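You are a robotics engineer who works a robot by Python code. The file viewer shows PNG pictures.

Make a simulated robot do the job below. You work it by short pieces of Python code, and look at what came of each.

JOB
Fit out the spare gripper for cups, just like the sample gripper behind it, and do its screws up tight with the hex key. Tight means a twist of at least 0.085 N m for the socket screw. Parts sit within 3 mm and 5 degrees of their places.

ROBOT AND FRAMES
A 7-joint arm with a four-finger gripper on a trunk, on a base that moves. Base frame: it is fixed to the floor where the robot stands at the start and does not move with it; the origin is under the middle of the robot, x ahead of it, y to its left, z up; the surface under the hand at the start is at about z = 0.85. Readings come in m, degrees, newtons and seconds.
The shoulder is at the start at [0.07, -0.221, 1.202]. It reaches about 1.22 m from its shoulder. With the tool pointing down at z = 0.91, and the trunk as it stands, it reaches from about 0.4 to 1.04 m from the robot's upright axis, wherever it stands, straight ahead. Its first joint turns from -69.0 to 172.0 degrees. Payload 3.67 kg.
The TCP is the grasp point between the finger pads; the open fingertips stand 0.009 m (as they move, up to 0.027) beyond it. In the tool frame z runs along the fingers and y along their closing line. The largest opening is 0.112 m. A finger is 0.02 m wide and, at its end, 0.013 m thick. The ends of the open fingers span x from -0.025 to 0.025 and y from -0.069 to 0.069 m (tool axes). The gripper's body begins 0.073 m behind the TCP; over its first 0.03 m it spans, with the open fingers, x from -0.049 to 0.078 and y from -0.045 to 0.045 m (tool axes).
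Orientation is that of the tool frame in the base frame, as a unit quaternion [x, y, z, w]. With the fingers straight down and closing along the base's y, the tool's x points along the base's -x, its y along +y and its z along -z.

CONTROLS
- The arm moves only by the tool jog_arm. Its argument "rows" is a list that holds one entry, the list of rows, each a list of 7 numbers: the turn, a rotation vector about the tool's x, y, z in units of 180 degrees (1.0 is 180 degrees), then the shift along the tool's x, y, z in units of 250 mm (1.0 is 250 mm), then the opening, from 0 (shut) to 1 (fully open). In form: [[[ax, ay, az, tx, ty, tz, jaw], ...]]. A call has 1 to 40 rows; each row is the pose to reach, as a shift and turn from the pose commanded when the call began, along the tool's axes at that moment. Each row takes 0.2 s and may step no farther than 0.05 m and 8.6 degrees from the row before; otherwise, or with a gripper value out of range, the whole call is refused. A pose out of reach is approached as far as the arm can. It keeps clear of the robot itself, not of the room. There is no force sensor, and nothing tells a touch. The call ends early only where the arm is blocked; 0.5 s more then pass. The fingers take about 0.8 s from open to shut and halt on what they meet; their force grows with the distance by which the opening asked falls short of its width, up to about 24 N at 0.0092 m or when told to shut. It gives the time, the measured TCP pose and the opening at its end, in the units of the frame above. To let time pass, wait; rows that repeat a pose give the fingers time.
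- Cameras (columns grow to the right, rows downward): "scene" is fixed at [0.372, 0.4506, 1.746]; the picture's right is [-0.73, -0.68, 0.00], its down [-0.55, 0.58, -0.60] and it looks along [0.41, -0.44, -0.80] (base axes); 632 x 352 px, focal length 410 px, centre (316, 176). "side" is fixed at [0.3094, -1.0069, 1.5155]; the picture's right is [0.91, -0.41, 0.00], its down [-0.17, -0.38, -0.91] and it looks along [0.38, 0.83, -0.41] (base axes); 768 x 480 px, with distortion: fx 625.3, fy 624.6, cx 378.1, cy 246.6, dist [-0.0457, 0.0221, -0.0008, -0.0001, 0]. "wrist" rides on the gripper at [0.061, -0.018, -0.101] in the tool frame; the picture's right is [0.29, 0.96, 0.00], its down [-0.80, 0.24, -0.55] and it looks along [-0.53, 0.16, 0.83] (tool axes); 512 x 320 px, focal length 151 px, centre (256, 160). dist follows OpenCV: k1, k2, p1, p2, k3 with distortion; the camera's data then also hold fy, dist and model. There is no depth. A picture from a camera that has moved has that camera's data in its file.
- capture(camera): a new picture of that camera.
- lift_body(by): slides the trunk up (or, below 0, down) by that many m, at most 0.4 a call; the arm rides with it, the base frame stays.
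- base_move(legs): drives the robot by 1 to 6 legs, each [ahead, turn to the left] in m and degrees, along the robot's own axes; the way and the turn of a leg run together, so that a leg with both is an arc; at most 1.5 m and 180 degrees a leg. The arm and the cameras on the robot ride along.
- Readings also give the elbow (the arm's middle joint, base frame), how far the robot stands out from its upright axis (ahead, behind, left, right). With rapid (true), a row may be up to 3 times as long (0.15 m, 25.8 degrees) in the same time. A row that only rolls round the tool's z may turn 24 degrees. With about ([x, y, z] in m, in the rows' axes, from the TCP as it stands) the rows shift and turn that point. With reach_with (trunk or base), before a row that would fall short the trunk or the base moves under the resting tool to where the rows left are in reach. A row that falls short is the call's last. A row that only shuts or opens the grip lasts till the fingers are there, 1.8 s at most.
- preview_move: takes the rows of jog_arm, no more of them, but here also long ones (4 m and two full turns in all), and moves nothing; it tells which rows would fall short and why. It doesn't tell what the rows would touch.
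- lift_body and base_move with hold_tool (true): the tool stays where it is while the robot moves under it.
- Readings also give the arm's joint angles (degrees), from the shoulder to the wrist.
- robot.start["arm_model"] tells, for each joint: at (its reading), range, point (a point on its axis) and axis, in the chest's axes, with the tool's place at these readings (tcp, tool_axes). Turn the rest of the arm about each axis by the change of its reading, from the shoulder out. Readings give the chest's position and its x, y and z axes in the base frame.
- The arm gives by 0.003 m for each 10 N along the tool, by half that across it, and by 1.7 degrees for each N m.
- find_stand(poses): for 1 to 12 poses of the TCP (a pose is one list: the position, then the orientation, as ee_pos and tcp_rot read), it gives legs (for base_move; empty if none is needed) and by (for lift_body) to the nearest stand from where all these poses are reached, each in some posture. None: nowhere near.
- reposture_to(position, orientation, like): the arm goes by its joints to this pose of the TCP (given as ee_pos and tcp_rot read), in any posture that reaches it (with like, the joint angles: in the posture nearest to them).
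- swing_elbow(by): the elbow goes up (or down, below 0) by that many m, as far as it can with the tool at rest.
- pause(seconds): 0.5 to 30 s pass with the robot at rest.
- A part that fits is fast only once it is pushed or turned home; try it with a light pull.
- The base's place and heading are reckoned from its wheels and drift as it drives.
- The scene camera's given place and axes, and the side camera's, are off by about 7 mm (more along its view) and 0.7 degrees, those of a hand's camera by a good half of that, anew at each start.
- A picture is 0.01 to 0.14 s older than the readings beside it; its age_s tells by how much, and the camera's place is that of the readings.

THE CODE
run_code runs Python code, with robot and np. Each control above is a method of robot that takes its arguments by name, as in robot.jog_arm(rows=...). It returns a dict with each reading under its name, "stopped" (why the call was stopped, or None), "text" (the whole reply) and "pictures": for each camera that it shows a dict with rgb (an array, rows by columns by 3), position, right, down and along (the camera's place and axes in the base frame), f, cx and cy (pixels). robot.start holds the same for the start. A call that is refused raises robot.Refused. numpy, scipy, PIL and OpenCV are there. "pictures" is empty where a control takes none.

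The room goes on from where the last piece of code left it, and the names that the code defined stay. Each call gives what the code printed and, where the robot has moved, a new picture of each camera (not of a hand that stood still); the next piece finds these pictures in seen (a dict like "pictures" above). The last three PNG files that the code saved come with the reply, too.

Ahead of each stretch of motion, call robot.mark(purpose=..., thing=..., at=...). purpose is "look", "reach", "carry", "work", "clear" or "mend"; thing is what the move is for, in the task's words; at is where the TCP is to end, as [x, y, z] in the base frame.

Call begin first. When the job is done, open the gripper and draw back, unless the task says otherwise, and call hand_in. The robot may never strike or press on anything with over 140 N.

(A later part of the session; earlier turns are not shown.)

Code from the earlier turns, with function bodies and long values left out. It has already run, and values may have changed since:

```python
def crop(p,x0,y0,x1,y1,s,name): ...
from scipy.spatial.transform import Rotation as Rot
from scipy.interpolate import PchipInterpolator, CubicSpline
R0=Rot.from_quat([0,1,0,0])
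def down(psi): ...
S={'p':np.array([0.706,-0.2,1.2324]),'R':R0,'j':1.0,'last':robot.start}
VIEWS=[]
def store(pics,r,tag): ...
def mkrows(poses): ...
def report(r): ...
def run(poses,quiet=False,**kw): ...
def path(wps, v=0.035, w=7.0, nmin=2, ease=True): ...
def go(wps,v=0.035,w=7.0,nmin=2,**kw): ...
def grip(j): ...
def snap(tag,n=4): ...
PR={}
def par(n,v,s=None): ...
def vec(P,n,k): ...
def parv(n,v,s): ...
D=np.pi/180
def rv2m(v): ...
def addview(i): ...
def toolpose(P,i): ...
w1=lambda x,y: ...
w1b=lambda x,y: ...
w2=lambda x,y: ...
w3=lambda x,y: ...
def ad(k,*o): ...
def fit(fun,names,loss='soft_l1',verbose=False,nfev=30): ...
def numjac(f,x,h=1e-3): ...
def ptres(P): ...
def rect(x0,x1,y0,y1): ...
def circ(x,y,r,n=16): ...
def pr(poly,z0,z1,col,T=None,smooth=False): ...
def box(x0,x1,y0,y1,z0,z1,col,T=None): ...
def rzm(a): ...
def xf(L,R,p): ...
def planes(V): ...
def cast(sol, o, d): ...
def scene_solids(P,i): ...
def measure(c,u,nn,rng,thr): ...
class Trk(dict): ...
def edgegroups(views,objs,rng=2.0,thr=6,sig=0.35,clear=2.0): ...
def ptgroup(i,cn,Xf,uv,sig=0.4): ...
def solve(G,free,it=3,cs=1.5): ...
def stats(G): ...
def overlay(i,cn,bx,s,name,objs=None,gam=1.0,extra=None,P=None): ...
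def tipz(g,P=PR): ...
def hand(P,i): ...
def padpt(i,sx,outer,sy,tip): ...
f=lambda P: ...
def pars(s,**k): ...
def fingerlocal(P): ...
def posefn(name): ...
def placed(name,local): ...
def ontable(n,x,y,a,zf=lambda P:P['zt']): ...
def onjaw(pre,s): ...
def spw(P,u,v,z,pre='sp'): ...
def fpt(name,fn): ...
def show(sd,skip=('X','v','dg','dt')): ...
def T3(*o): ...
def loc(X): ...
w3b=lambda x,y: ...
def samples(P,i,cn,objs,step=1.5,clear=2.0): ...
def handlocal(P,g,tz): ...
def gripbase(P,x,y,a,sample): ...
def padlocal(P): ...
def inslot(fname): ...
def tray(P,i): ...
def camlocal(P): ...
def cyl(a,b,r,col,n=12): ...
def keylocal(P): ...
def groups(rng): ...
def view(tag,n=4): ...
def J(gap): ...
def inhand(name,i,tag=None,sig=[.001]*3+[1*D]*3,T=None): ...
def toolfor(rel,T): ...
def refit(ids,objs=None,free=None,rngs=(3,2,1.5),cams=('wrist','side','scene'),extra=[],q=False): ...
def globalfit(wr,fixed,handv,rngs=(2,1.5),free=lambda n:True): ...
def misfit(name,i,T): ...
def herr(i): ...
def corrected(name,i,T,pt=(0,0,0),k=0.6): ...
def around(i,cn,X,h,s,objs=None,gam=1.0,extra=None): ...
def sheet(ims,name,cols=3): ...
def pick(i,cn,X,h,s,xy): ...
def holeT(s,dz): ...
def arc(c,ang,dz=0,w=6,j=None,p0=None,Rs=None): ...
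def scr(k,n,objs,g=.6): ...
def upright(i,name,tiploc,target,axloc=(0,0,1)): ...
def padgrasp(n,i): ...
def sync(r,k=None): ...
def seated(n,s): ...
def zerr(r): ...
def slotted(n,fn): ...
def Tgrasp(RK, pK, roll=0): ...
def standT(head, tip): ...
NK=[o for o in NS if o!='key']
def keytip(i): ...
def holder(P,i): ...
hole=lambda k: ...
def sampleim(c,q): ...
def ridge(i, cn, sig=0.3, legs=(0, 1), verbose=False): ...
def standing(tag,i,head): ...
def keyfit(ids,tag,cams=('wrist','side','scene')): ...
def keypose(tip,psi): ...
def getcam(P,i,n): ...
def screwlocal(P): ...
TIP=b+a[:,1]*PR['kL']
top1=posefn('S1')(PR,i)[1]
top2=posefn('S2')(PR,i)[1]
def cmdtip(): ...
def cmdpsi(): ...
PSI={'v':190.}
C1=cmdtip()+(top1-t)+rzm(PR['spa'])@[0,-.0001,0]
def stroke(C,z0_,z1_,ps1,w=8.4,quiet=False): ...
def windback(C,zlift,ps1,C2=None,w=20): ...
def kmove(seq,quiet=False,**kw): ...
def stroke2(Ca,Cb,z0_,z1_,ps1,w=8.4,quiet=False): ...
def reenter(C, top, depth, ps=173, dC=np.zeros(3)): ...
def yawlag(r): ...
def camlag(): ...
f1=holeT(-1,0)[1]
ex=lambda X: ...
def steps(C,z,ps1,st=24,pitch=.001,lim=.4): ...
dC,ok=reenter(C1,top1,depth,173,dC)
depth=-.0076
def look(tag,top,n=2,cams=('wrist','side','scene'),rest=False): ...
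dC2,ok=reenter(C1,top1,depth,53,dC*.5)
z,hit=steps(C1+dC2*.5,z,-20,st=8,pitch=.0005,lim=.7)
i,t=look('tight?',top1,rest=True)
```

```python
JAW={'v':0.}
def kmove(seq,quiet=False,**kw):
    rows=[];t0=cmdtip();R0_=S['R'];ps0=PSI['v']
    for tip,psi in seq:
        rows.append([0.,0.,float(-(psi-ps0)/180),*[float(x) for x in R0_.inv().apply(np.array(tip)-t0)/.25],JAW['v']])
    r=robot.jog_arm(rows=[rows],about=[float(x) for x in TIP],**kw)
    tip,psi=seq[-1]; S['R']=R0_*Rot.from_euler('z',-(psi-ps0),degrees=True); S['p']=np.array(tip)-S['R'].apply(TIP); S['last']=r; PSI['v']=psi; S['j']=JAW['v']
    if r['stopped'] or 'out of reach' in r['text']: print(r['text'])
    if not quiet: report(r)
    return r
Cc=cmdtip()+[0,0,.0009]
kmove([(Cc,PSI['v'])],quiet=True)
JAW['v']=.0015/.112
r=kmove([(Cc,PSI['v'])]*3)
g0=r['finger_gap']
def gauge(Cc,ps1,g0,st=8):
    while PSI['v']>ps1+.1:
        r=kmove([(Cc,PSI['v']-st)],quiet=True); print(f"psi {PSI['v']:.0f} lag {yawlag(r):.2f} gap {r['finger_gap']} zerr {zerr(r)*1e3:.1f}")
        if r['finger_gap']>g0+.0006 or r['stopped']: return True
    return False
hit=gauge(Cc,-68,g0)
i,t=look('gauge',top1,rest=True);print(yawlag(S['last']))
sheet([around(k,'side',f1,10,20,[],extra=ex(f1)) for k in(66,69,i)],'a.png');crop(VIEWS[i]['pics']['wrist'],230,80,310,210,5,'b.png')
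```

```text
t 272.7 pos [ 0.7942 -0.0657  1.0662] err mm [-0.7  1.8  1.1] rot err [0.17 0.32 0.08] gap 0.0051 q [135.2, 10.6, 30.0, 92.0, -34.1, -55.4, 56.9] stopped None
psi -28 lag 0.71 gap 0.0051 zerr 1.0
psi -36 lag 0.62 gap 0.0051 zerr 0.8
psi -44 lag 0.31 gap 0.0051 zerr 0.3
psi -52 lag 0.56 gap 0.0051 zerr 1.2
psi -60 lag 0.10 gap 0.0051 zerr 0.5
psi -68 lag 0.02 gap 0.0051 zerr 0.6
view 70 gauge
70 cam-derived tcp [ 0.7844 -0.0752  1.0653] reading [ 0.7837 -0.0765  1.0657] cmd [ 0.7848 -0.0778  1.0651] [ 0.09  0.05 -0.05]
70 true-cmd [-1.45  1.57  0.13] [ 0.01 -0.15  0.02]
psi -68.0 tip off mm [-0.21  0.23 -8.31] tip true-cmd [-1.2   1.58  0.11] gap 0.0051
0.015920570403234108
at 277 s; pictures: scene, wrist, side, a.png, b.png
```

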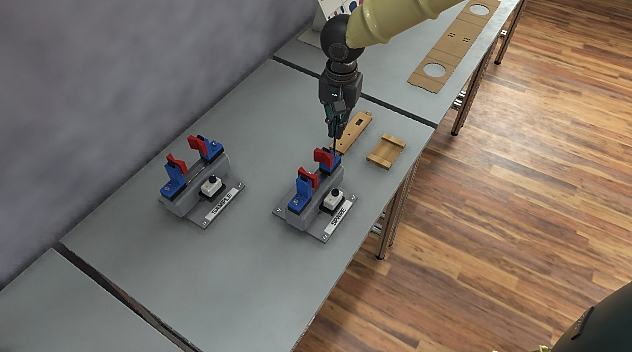

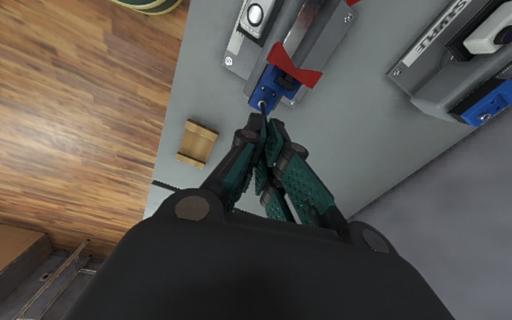

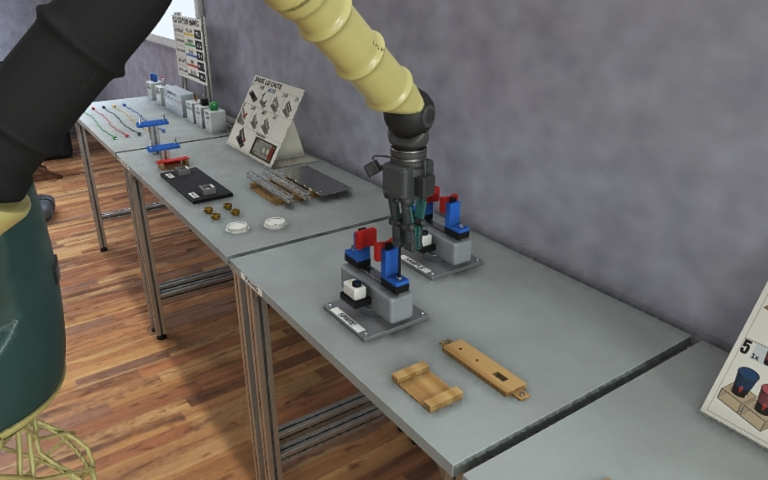

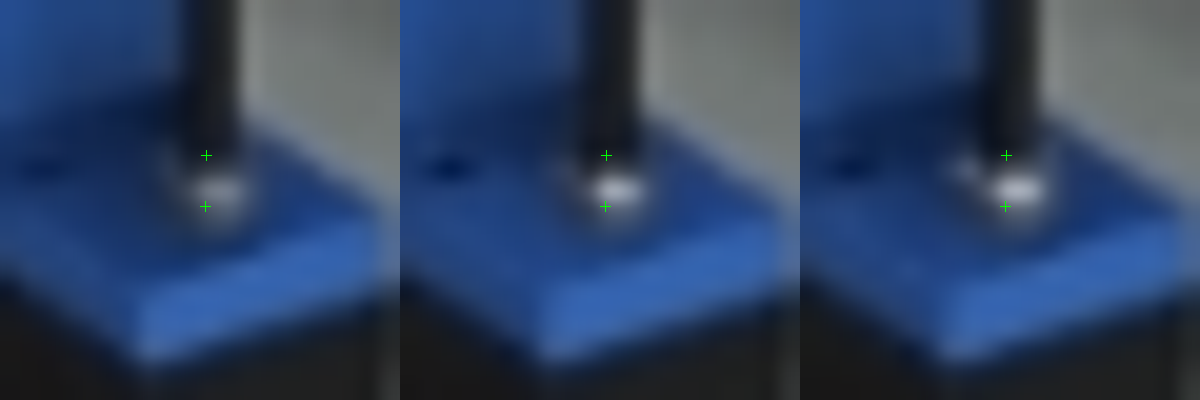

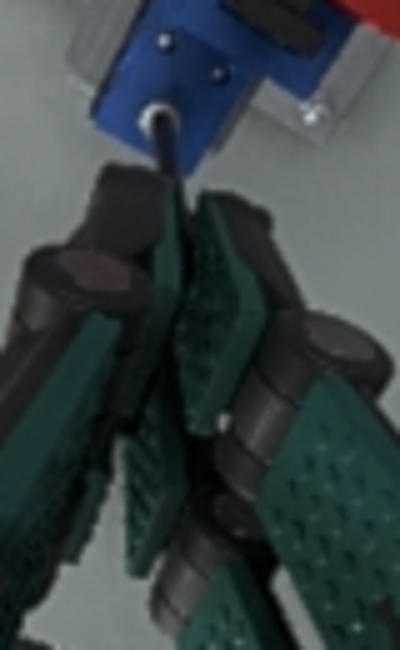

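```python
from PIL import Image
for c in ['wrist','side','scene']:
    im=robot.capture(camera=c)['pictures'][c]['rgb']
    Image.fromarray(im).resize((im.shape[1]*2,im.shape[0]*2),Image.LANCZOS).save(f'/tmp/now_{c}.png')
```

```text
at 277 s; pictures: now_wrist.png, now_side.png, now_scene.png
```

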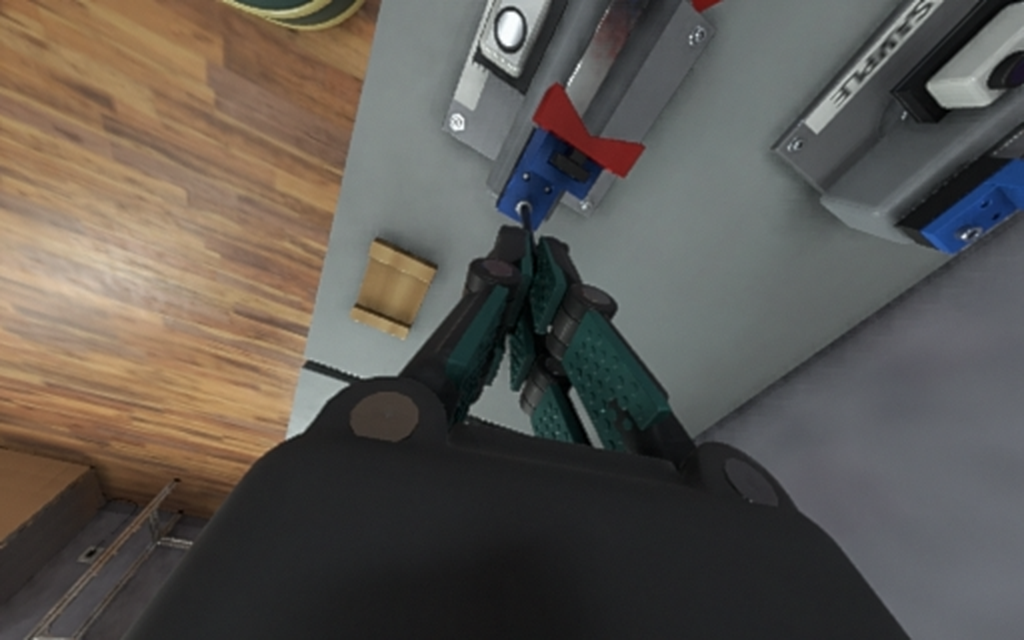

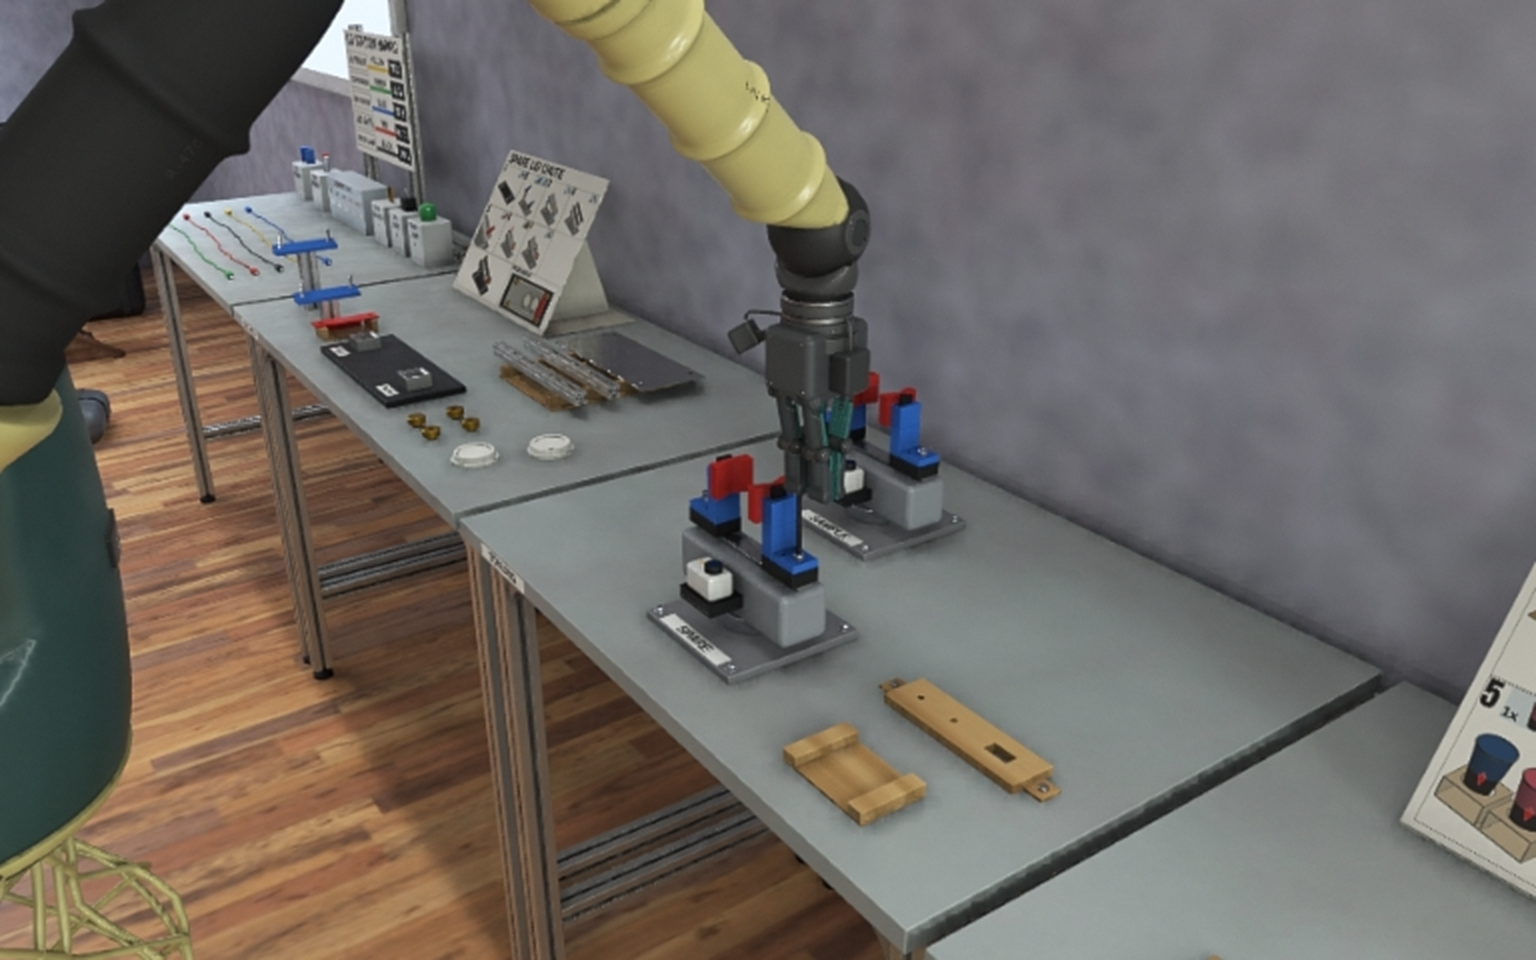

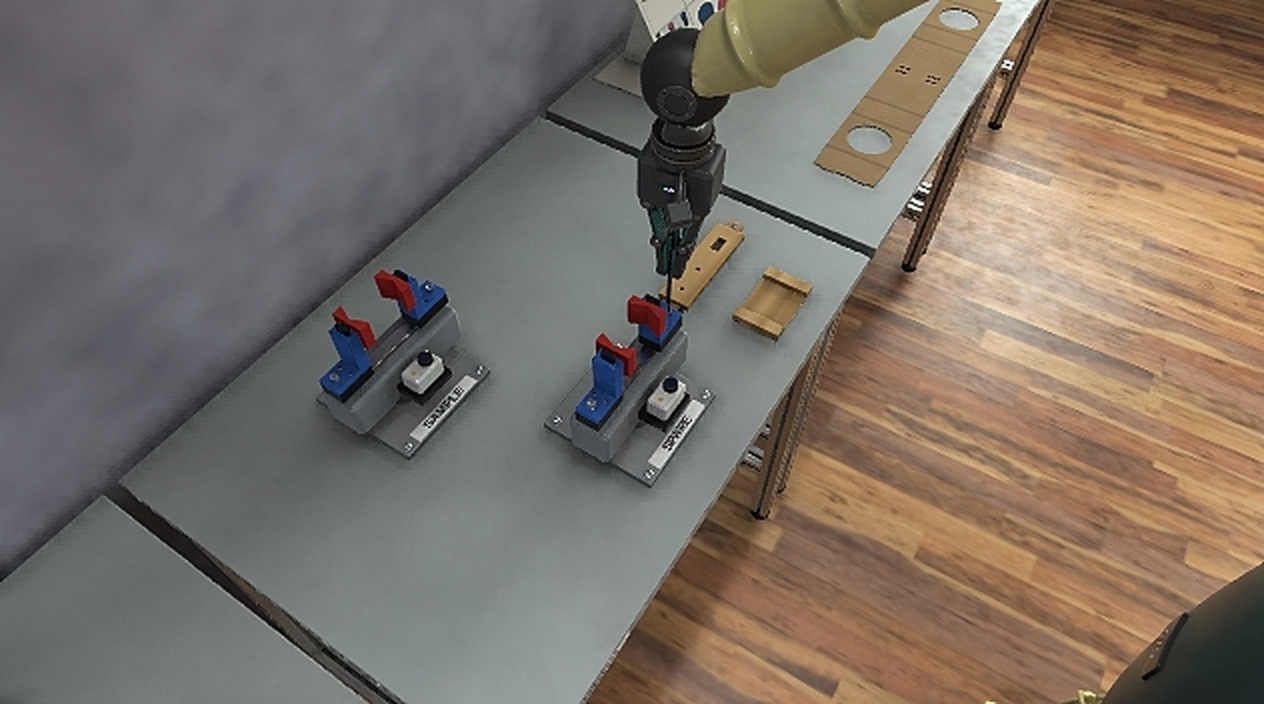

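```python
robot.mark(purpose='work',thing='hex key in the right screw',at=[float(x) for x in keypose(Cc,-128)[0]])
Cc=Cc+[0,0,-.0008]
def gauge(Cc,ps1,g0,st=8):
    while PSI['v']>ps1+.1:
        a=min(st,PSI['v']-ps1); n=int(np.ceil(a/8.4)); ps0=PSI['v']
        r=kmove([(Cc,ps0-a*(k+1)/n) for k in range(n)],quiet=True); print(f"psi {PSI['v']:.0f} lag {yawlag(r):.2f} gap {r['finger_gap']} zerr {zerr(r)*1e3:.1f} q7 {r['joint angles'][6]}")
        if r['finger_gap']>g0+.0006 or r['stopped']: return True
    return False
print(gauge(Cc,-128,g0,st=15))
i,t=look('S1 gauge2',top1,rest=True)
print(yawlag(S['last']),camlag())
X=top1+[0,0,-.005]
sheet([around(i,'wrist',X,20,12,objs=[]),around(i,'side',X,20,12,objs=[]),around(i,'wrist',X,60,4,objs=['key'])],'/tmp/a.png')
```

```text
psi -83 lag 0.22 gap 0.0051 zerr 1.7 q7 107.2
psi -98 lag 0.46 gap 0.0054 zerr 3.3 q7 117.8
psi -113 lag 0.83 gap 0.0115 zerr 1.0 q7 127.9
True
view 71 S1 gauge2
71 cam-derived tcp [ 0.7714 -0.0763  1.0648] reading [ 0.7724 -0.0753  1.0663] cmd [ 0.7711 -0.0776  1.0643] [ 0.05  0.05 -0.01]
71 true-cmd [0.84 1.14 1.73] [0.09 0.06 0.59]
psi -113.0 tip off mm [ 1.49 -0.28 -7.48] tip true-cmd [0.57 1.37 1.75] gap 0.0115
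0.5708549655157508 0.5594036144049055
at 280 s; pictures: scene, wrist, side, a.png
```

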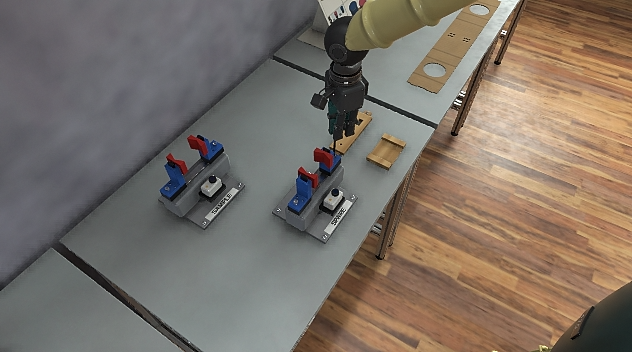

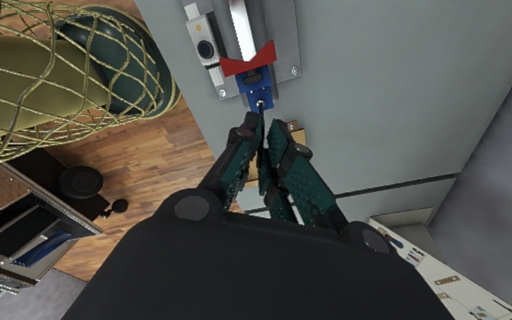

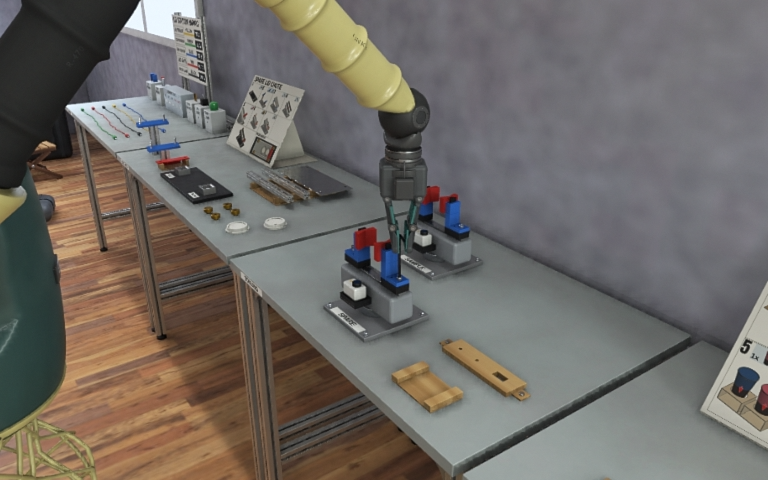

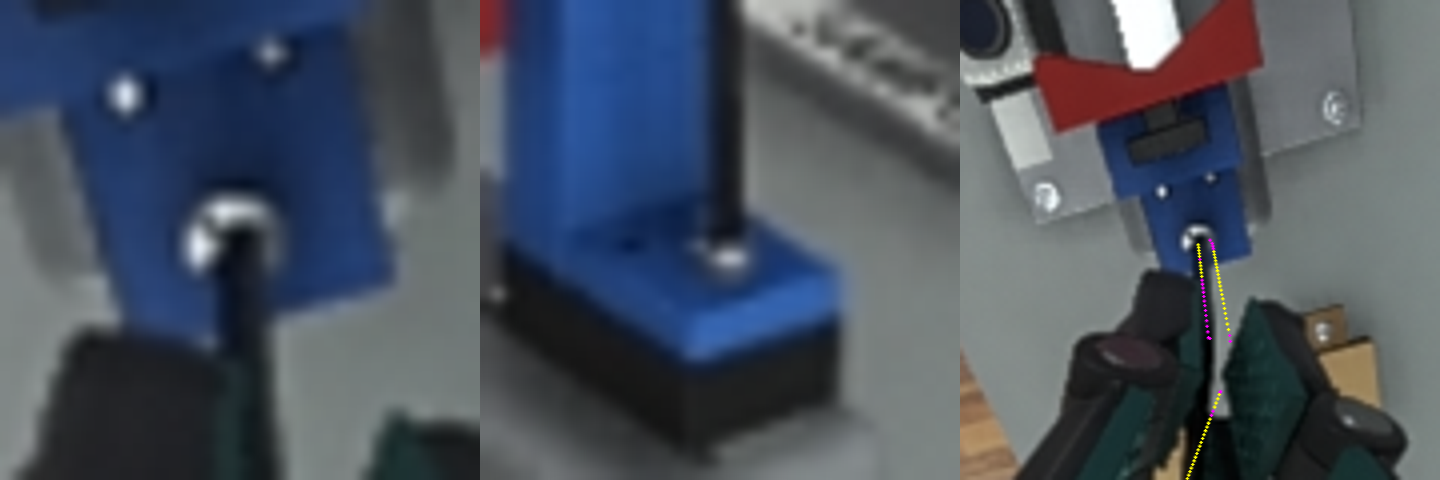

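```python
Cc=Cc+[0,0,.001]
robot.mark(purpose='work',thing='hex key in the right screw',at=[float(x) for x in keypose(Cc,-96)[0]])
r=kmove([(Cc,-107),(Cc,-100),(Cc,-96)])
JAW['v']=0
r=kmove([(Cc,-96)])
i,t=look('S1 eased',top1)
print(yawlag(S['last']),camlag())
X=top1+[0,0,-.005]
sheet([around(i,'wrist',X,20,12,objs=[]),around(i,'side',X+[0,0,.04],40,6,objs=['key']),around(i,'wrist',X+[0,0,.08],60,4,objs=['key'])],'/tmp/a.png')
```

```text
t 280.9 pos [ 0.7747 -0.0769  1.0656] err mm [-1.5  2.   0.3] rot err [-0.32  0.02 -0.81] gap 0.0051 q [142.3, -1.3, 15.0, 95.6, -11.4, -48.0, 117.2] stopped None
t 281.3 pos [ 0.7749 -0.0769  1.0656] err mm [-1.3  2.   0.3] rot err [-0.32  0.02 -0.81] gap 0.0051 q [142.2, -1.3, 15.0, 95.6, -11.4, -48.1, 117.2] stopped None
view 72 S1 eased
72 cam-derived tcp [ 0.7761 -0.078   1.0656] reading [ 0.7749 -0.0769  1.0656] cmd [ 0.7762 -0.0789  1.0653] [ 0.01 -0.08 -0.07]
72 true-cmd [-1.12  1.22 -0.32] [-0.18 -0.23 -0.96]
psi -96 tip off mm [ 0.42 -0.59 -8.6 ] tip true-cmd [-0.44  0.88 -0.37] gap 0.0051
-0.8090344424050936 -0.882655482928413
at 281 s; pictures: scene, wrist, side, a.png
```

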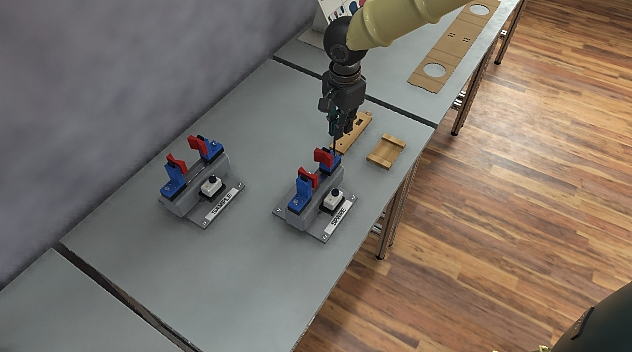

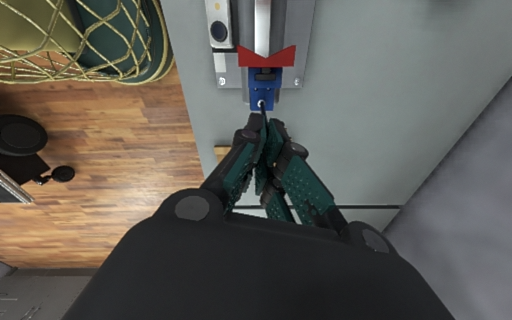

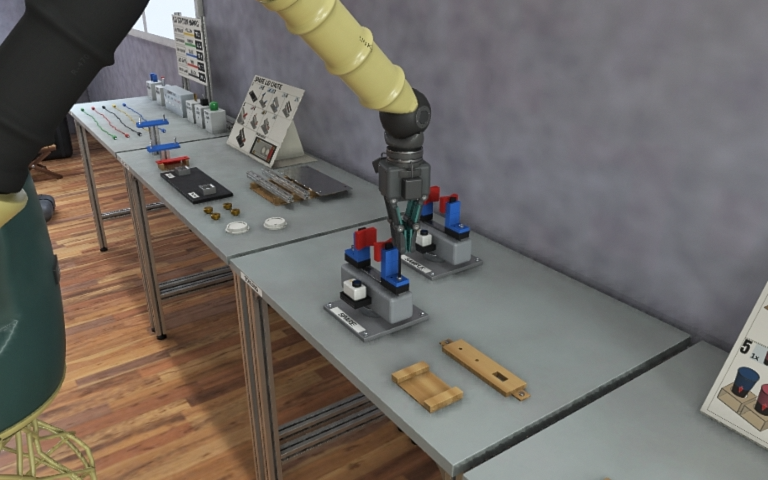

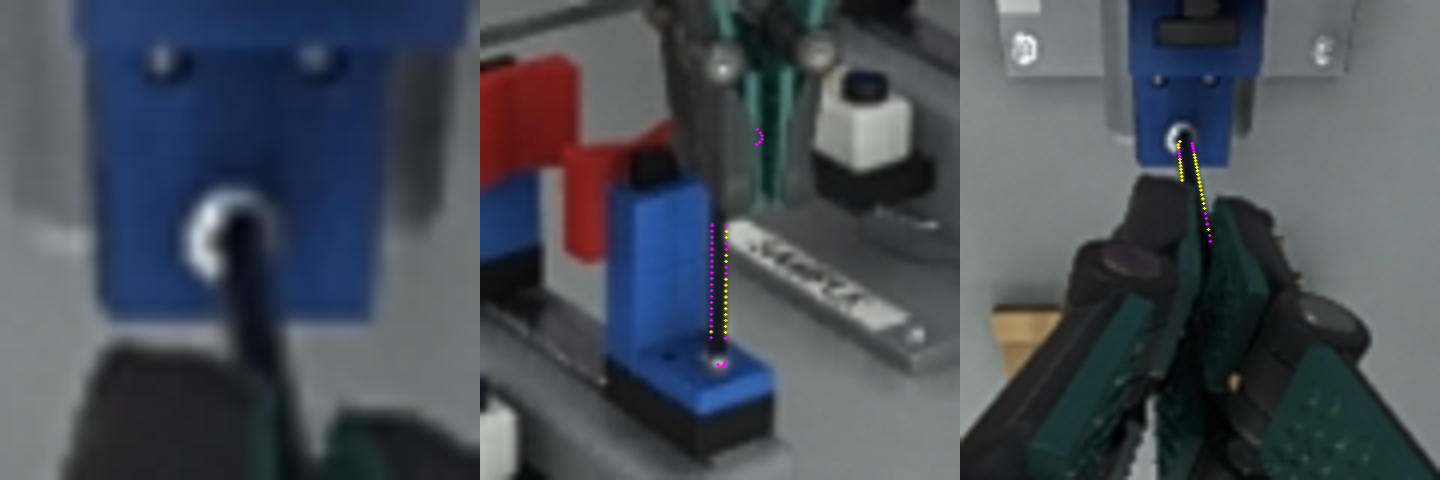

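```python
for k in range(49,73):
    V=VIEWS[k]; 
    if k==49: print(V.keys())
    p,R=toolpose(PR,k)
    ks=[x for x in V if x not in('pc','Rc')]
    e=((Rot.from_matrix(R)*V['Rc'].inv()).as_rotvec()/D).round(2)
    psi=np.degrees((V['Rc']*R0.inv()).as_rotvec())[2]
    print(k,V.get('tag'),round(psi),'vis',e,'gap',V['gap'], 'read',((Rot.from_matrix(V['R'])*V['Rc'].inv()).as_rotvec()/D).round(2) if 'R' in V and isinstance(V['R'],np.ndarray) else '')
print(camlag())
```

```text
dict_keys(['tag', 'pics', 'p', 'R', 'gap', 'pc', 'Rc', 'q', 'Rt', 'pt', 'cams'])
49 key regripped 140 vis [0.16 0.07 0.27] gap 0.0051 read 
50 key drawn 140 vis [0.19 0.01 0.19] gap 0.0051 read 
51 key over S1 -170 vis [ 0.24 -0.07 -0.18] gap 0.0051 read 
52 key on S1 120 vis [-0.13  0.02  0.18] gap 0.0051 read 
53 key on S1 120 vis [0.14 0.07 0.28] gap 0.0051 read 
54 stroke 1 mid 0 vis [-0.04 -0.03  0.26] gap 0.0051 read 
55 stroke 1 end -120 vis [ 0.16 -0.42 -0.04] gap 0.0051 read 
56 wound back -177 vis [ 0.19  0.07 -0.26] gap 0.0051 read 
57 stroke 2 end -130 vis [ 0.44 -0.07  0.15] gap 0.0051 read 
58 wound back 173 vis [ 0.3  -0.07 -0.21] gap 0.0051 read 
59 stroke end -130 vis [ 0.41 -0.07  0.13] gap 0.0051 read 
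60 wound back 173 vis [ 0.26  0.03 -0.27] gap 0.0051 read 
61 stroke end -130 vis [0.34 0.03 0.5 ] gap 0.0051 read 
62 wound back 173 vis [-0.02  0.05 -0.28] gap 0.0051 read 
63 stroke end -130 vis [ 0.21 -0.2   0.63] gap 0.0051 read 
64 after pause -130 vis [ 0.35 -0.15 -0.14] gap 0.0051 read 
65 wound back 173 vis [ 0.23  0.   -0.18] gap 0.0051 read 
66 stroke end -130 vis [ 0.38 -0.21  0.03] gap 0.0051 read 
67 wound back 53 vis [-0.   -0.11 -0.03] gap 0.0051 read 
68 stroke end 37 vis [-0.08  0.27  0.12] gap 0.0051 read 
69 tight? -20 vis [0.13 0.24 0.22] gap 0.0051 read 
70 gauge -68 vis [ 0.01 -0.15  0.02] gap 0.0051 read 
71 S1 gauge2 -113 vis [0.09 0.06 0.59] gap 0.0115 read 
72 S1 eased -96 vis [-0.18 -0.23 -0.96] gap 0.0051 read 
-0.882655482928413
at 281 s; pictures: none, as the robot has not moved
```

```python
robot.mark(purpose='work',thing='hex key in the right screw',at=[float(x) for x in keypose(Cc,-104)[0]])
for ps in(-99,-101,-103,-105,-107,-109,-111,-113):
    r=kmove([(Cc,ps)],quiet=True); l1,l2=yawlag(r),camlag()
    print(f"psi {ps} lag {l1:.2f} {l2:.2f} gap {r['finger_gap']} zerr {zerr(r)*1e3:.1f}")
    if r['finger_gap']>.0056 or r['stopped']: break
```

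```text
psi -99 lag -0.17 -0.13 gap 0.0051 zerr 0.1
psi -101 lag 0.45 0.42 gap 0.0051 zerr 0.1
psi -103 lag 0.91 0.89 gap 0.0059 zerr 0.2
at 283 s; pictures: scene, wrist, side
```

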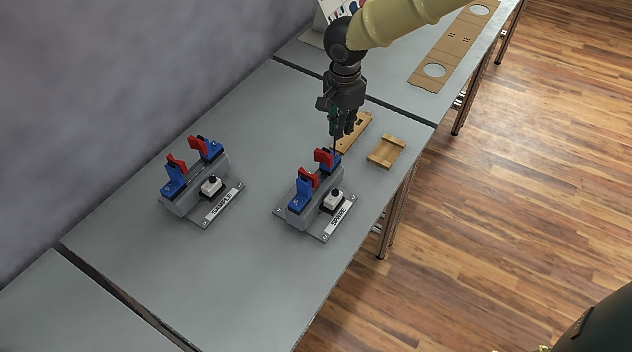

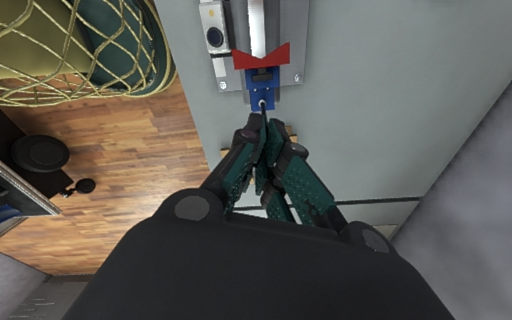

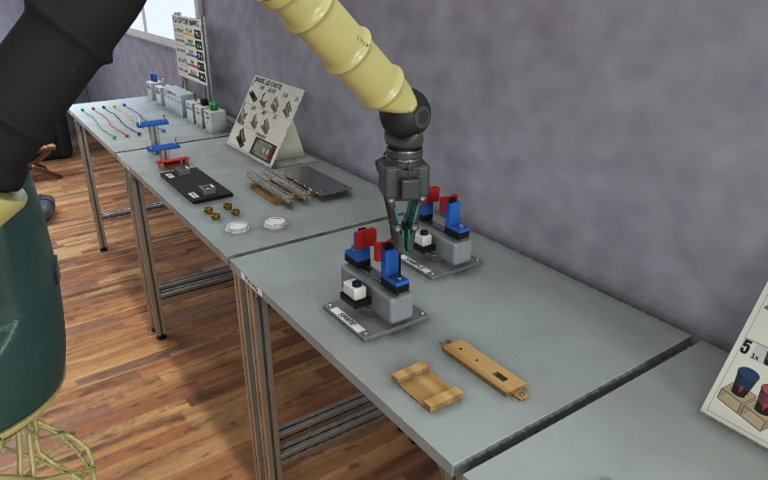

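```python
Cup=np.r_[Cc[:2],0.982]
robot.mark(purpose='clear',thing='hex key out of the right screw',at=[float(x) for x in keypose(Cup,-100.3)[0]])
r=kmove([(Cc,-100.3),(Cc,-100.3),(Cc+[0,0,.002],-100.3),(Cc+[0,0,.005],-100.3),(Cc+[0,0,.010],-100.3),(Cup,-100.3)])
i,t=look('out of S1',top1)
X=top1+[0,0,-.005]
sheet([around(i,'wrist',X,20,12,objs=['key']),around(i,'side',X+[0,0,.01],20,12,objs=[]),around(i,'side',X+[0,0,.01],20,12,objs=['key'])],'/tmp/a.png')
```

```text
t 285.1 pos [ 0.7753 -0.0768  1.08  ] err mm [0.4 1.9 0.6] rot err [ 0.15 -0.18 -0.25] gap 0.0052 q [143.6, -1.8, 14.3, 95.6, -9.3, -48.6, 119.3] stopped None
view 73 out of S1
73 cam-derived tcp [ 0.7735 -0.0789  1.0796] reading [ 0.7753 -0.0768  1.08  ] cmd [ 0.7749 -0.0787  1.0794] [ 0.06  0.09 -0.12]
73 true-cmd [-1.93  0.48  0.85] [ 0.3  -0.49 -0.5 ]
psi -100.3 tip off mm [-0.06 -0.42  6.86] tip true-cmd [-0.94  0.96  0.98] gap 0.0052
at 285 s; pictures: scene, wrist, side, a.png
```

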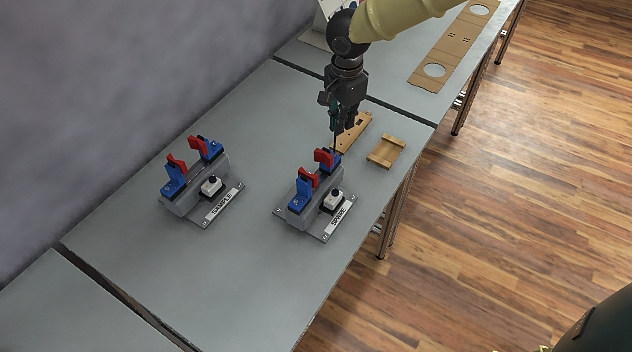

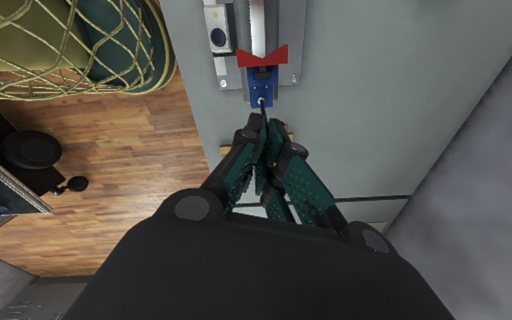

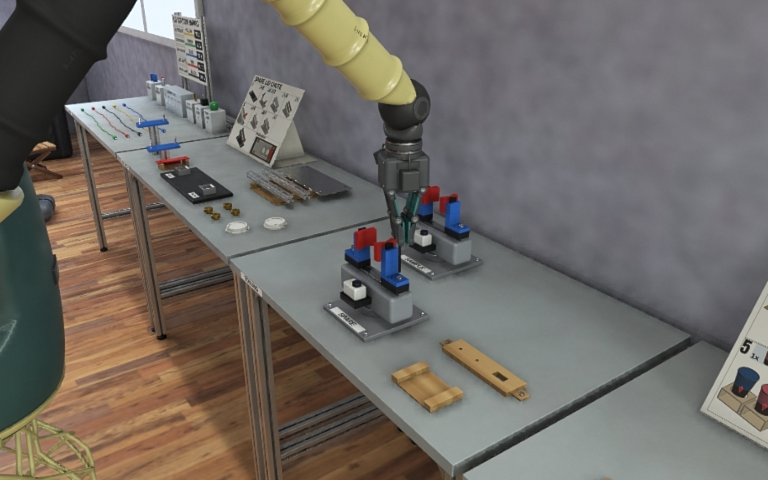

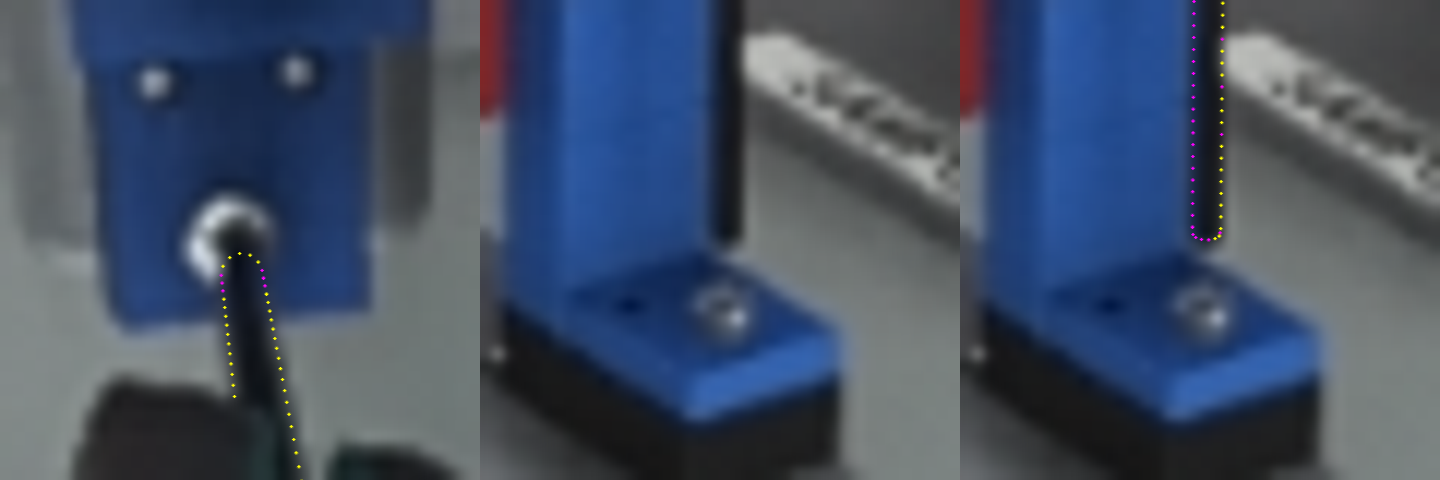

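```python
keyfit([73],'ihkey49_') if False else None
C2=top2+np.array([.6,-1.6,.1])*1e-3
def kposes(wps,n):
    # wps: (tip,psi) waypoints -> smooth poses
    W=[(cmdtip(),PSI['v'])]+wps
    d=[max(np.linalg.norm(b[0]-a[0])/.03,abs(b[1]-a[1])/8.0,1e-3) for a,b in zip(W,W[1:])]; s=np.r_[0,np.cumsum(d)]
    fp=PchipInterpolator(s,np.array([np.r_[w[0],w[1]] for w in W])); wt=np.ones(n); wt[[0,-1]]=.35; wt[[1,-2]]=.75
    u=np.minimum(np.cumsum(wt)/wt.sum()*s[-1],s[-1]); return [(fp(x)[:3],float(fp(x)[3])) for x in u]
for psA,psB in((173,-130),(200,-160),(220,-140),(240,-120)):
    t0=cmdtip()
    seq=[(np.r_[t0[:2],1.045],-70),((t0+C2)/2*[1,1,0]+[0,0,1.052],50),(np.r_[C2[:2],1.045],psA-30),(C2+[0,0,.004],psA)]+[(C2-[0,0,.005],p) for p in np.linspace(psA,psB,13)[1:]]
    poses=[(*keypose(t,p),0) for t,p in seq]
    try:
        r=robot.preview_move(rows=[mkrows(poses)]); print(psA,psB,r['text'][:600])
    except robot.Refused as e: print('ref',e)
```

```text
173 -130 would fall short: row 3, 4, 5, 6, 7, 8 (row 3: the arm would meet the robot's body; short by 0.023 m and 69.0 degrees; another posture of the arm reaches the last pose; with reach_with the robot looks for a place from which the rows are in reach)
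200 -160 would fall short: row 3, 4, 5, 6, 7, 8, 9, 16 (row 3: the arm would meet the robot's body; short by 0.015 m and 43.0 degrees; another posture of the arm reaches the last pose; with reach_with the robot looks for a place from which the rows are in reach)
220 -140 would fall short: row 3, 4, 5, 6, 7, 8, 9 (row 3: the arm would meet the robot's body; short by 0.008 m and 23.0 degrees; another posture of the arm reaches the last pose; with reach_with the robot looks for a place from which the rows are in reach)
240 -120 would fall short: row 5, 6, 7, 8, 9, 10 (row 5: the arm would meet the robot's body; short by 0.002 m and 5.0 degrees; another posture of the arm reaches the last pose; with reach_with the robot looks for a place from which the rows are in reach)
at 285 s; pictures: scene, wrist, side
```

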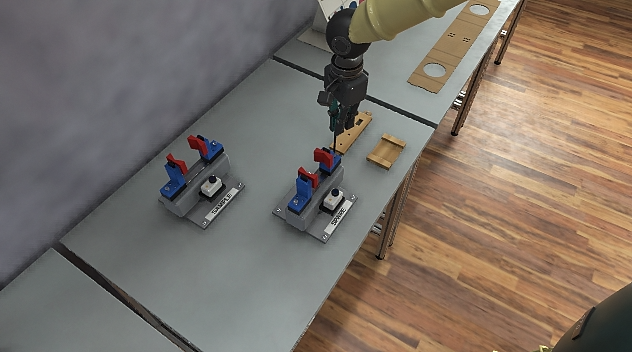

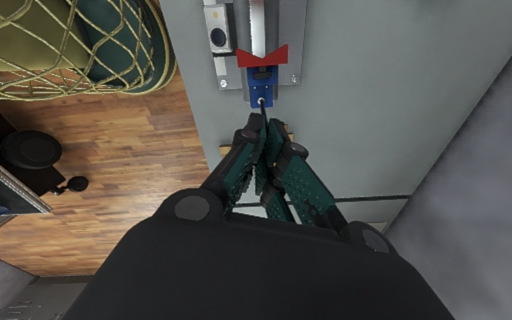

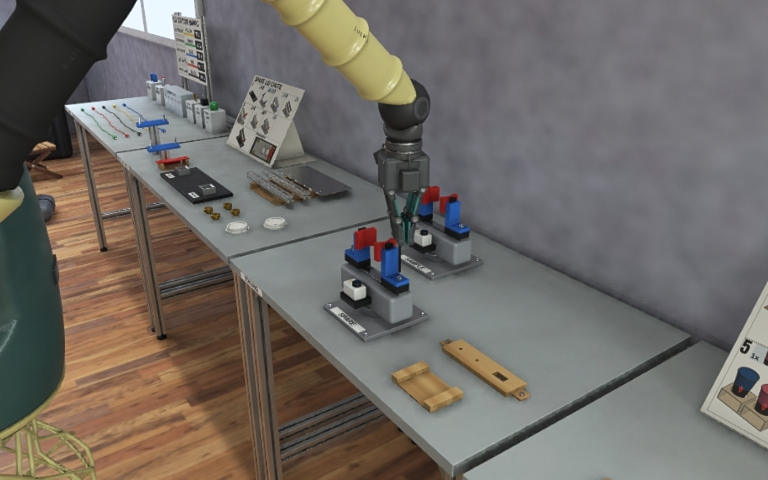

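```python
def krows(seq):
    R0_=S['R'];ps0=PSI['v'];rows=[]
    for tip,psi in seq:
        p=keypose(tip,psi)[0]
        rows.append([0.,0.,float(-(psi-ps0)/180),*[float(x) for x in R0_.inv().apply(p-S['p'])/.25],0.])
    return rows
for psA,psB in((173,-130),(200,-160),(220,-140),(240,-120)):
    t0=cmdtip()
    seq=[(np.r_[t0[:2],1.045],-70),((t0+C2)/2*[1,1,0]+[0,0,1.052],50),(np.r_[C2[:2],1.045],psA-30),(C2+[0,0,.004],psA)]+[(C2-[0,0,.005],p) for p in np.linspace(psA,psB,13)[1:]]
    try:
        r=robot.preview_move(rows=[krows(seq)]); print(psA,psB,r['text'][:600])
    except robot.Refused as e: print('ref',e)
print([ (j['range']) for j in robot.start['arm_model']['joints']] if 'joints' in robot.start['arm_model'] else robot.start['arm_model'])
```

```text
173 -130 every row is in reach
200 -160 would fall short: row 16 (row 16: the arm would meet the robot's body; short by 0.005 m and 15.0 degrees; another posture of the arm reaches the last pose; with reach_with the robot looks for a place from which the rows are in reach)
220 -140 every row is in reach
240 -120 every row is in reach
{'at': [160.05, 2.18, 4.33, 102.36, -4.16, -57.95, 5.55], 'range': [[-66.0, 170.0], [-23.0, 147.0], [-147.0, 147.0], [2.0, 144.0], [-164.0, 164.0], [-115.0, 115.0], [-172.0, 172.0]], 'point': [[0.0698, -0.1358, 0.0001], [0.0698, -0.2211, 0.0002], [0.123, -0.227, 0.1467], [0.2813, -0.238, 0.4763], [0.4304, -0.2262, 0.4257], [0.7058, -0.1996, 0.2525], [0.7058, -0.1996, 0.1975]], 'axis': [[0.0, -1.0, 0.0003], [0.94, -0.0001, -0.3411], [0.3408, -0.0378, 0.9394], [-0.0581, 0.9964, 0.0612], [0.8437, 0.0817, -0.5306], [0.0966, -0.9953, 0.0003], [0.0001, -0.0003, -1.0]], 'slides': [False, False, False, False, False, False, False], 'tcp': [0.7058, -0.1996, 0.031], 'tool_axes': [[-1.0, 0.0001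, -0.0001], [0.0001, 1.0, -0.0003], [0.0001, -0.0003, -1.0]]}
at 285 s; pictures: scene, wrist, side
```

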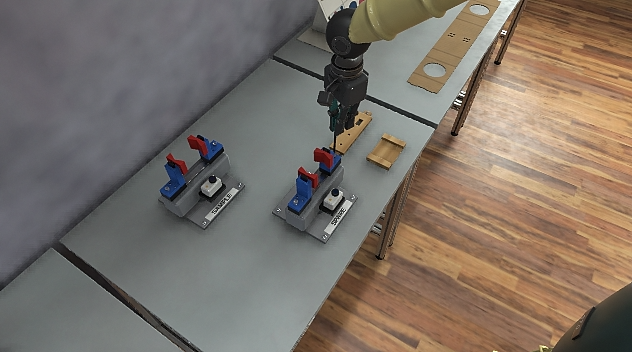

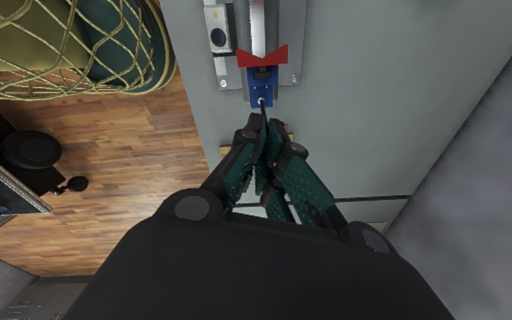

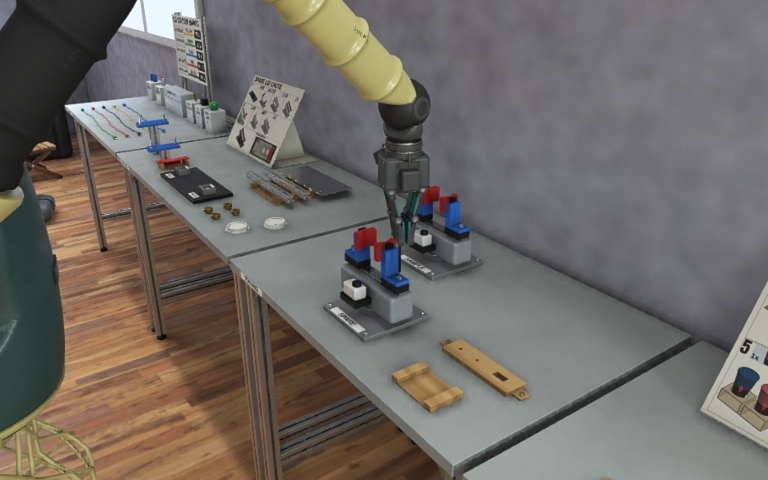

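```python
t0=cmdtip(); psA=200
def kposes(wps,v=.025,w=13):
    W=[(cmdtip(),PSI['v'])]+wps
    d=[max(np.linalg.norm(b[0]-a[0])/v,abs(b[1]-a[1])/w,1e-3) for a,b in zip(W,W[1:])]; s=np.r_[0,np.cumsum(d)]; n=int(np.ceil(s[-1]))+2
    fp=PchipInterpolator(s,np.array([np.r_[x[0],x[1]] for x in W])); wt=np.ones(n); wt[[0,-1]]=.35; wt[[1,-2]]=.75
    u=np.minimum(np.cumsum(wt)/wt.sum()*s[-1],s[-1]); return [(fp(x)[:3],float(fp(x)[3])) for x in u]
a=np.r_[t0[:2],0];b=np.r_[C2[:2],0]
seq=kposes([(a+[0,0,1.035],-45),(a*.85+b*.15+[0,0,1.053],-5),(a*.15+b*.85+[0,0,1.053],100),(b+[0,0,1.035],140),(C2+[0,0,.004],psA)])
print(len(seq)); 
for t,p in seq: print(loc(t).round(4),round(p))
robot.mark(purpose='carry',thing='hex key to the left screw',at=[float(x) for x in keypose(C2+[0,0,.004],psA)[0]])
r=kmove(seq,rapid=True)
i,t=look('key over S2',top2,n=3,rest=True)
X=top2
sheet([around(i,'wrist',X,20,12,objs=[]),around(i,'wrist',X,20,12,objs=['key','S2']),around(i,'scene',X,15,16,objs=[]),around(i,'scene',X,15,16,objs=['key','S2']),around(i,'side',X,20,12,objs=['key','S2'])],'/tmp/a.png')
```

```text
26
[ 0.0007 -0.0835  0.1377] -96
[ 0.0007 -0.0835  0.1486] -87
[ 0.0007 -0.0835  0.1618] -74
[ 0.0007 -0.0835  0.1731] -62
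[ 0.0007 -0.0835  0.1825] -49
[ 0.0007 -0.0819  0.1903] -37
[ 0.0007 -0.0747  0.1975] -25
[ 0.0007 -0.0647  0.2024] -12
[ 0.0006 -0.0548  0.2033] 0
[ 0.0006 -0.043   0.2033] 13
[ 0.0006 -0.0292  0.2033] 25
[ 0.0006 -0.0142  0.2033] 37
[0.0006 0.0013 0.2033] 50
[0.0006 0.0168 0.2033] 62
[0.0006 0.0314 0.2033] 75
[0.0006 0.0445 0.2033] 87
[0.0006 0.0553 0.2033] 99
[0.0006 0.0653 0.2009] 112
[0.0005 0.0747 0.1949] 124
[0.0005 0.08   0.1873] 137
[0.0005 0.0802 0.1795] 149
[0.0005 0.0802 0.1701] 162
[0.0005 0.0802 0.1591] 174
[0.0005 0.0802 0.1466] 186
[0.0005 0.0802 0.1364] 196
[0.0005 0.0802 0.1314] 200
t 290.7 pos [0.7329 0.096  1.0773] err mm [-0.1  1.9 -1.2] rot err [-0.   -0.    0.28] gap 0.0052 q [113.3, 16.6, 71.3, 92.8, -67.8, -78.2, -130.0] stopped None
view 74 key over S2
74 cam-derived tcp [0.7334 0.0964 1.0773] reading [0.7329 0.0962 1.0773] cmd [0.733  0.0941 1.0785] [ 0.12 -0.01 -0.09]
74 true-cmd [0.75 2.13 0.37] [ 0.12  0.03 -0.  ]
psi 199.99999999999997 tip off mm [1.4  0.51 4.48] tip true-cmd [0.69 2.34 0.38] gap 0.0052
at 291 s; pictures: scene, wrist, side, a.png
```

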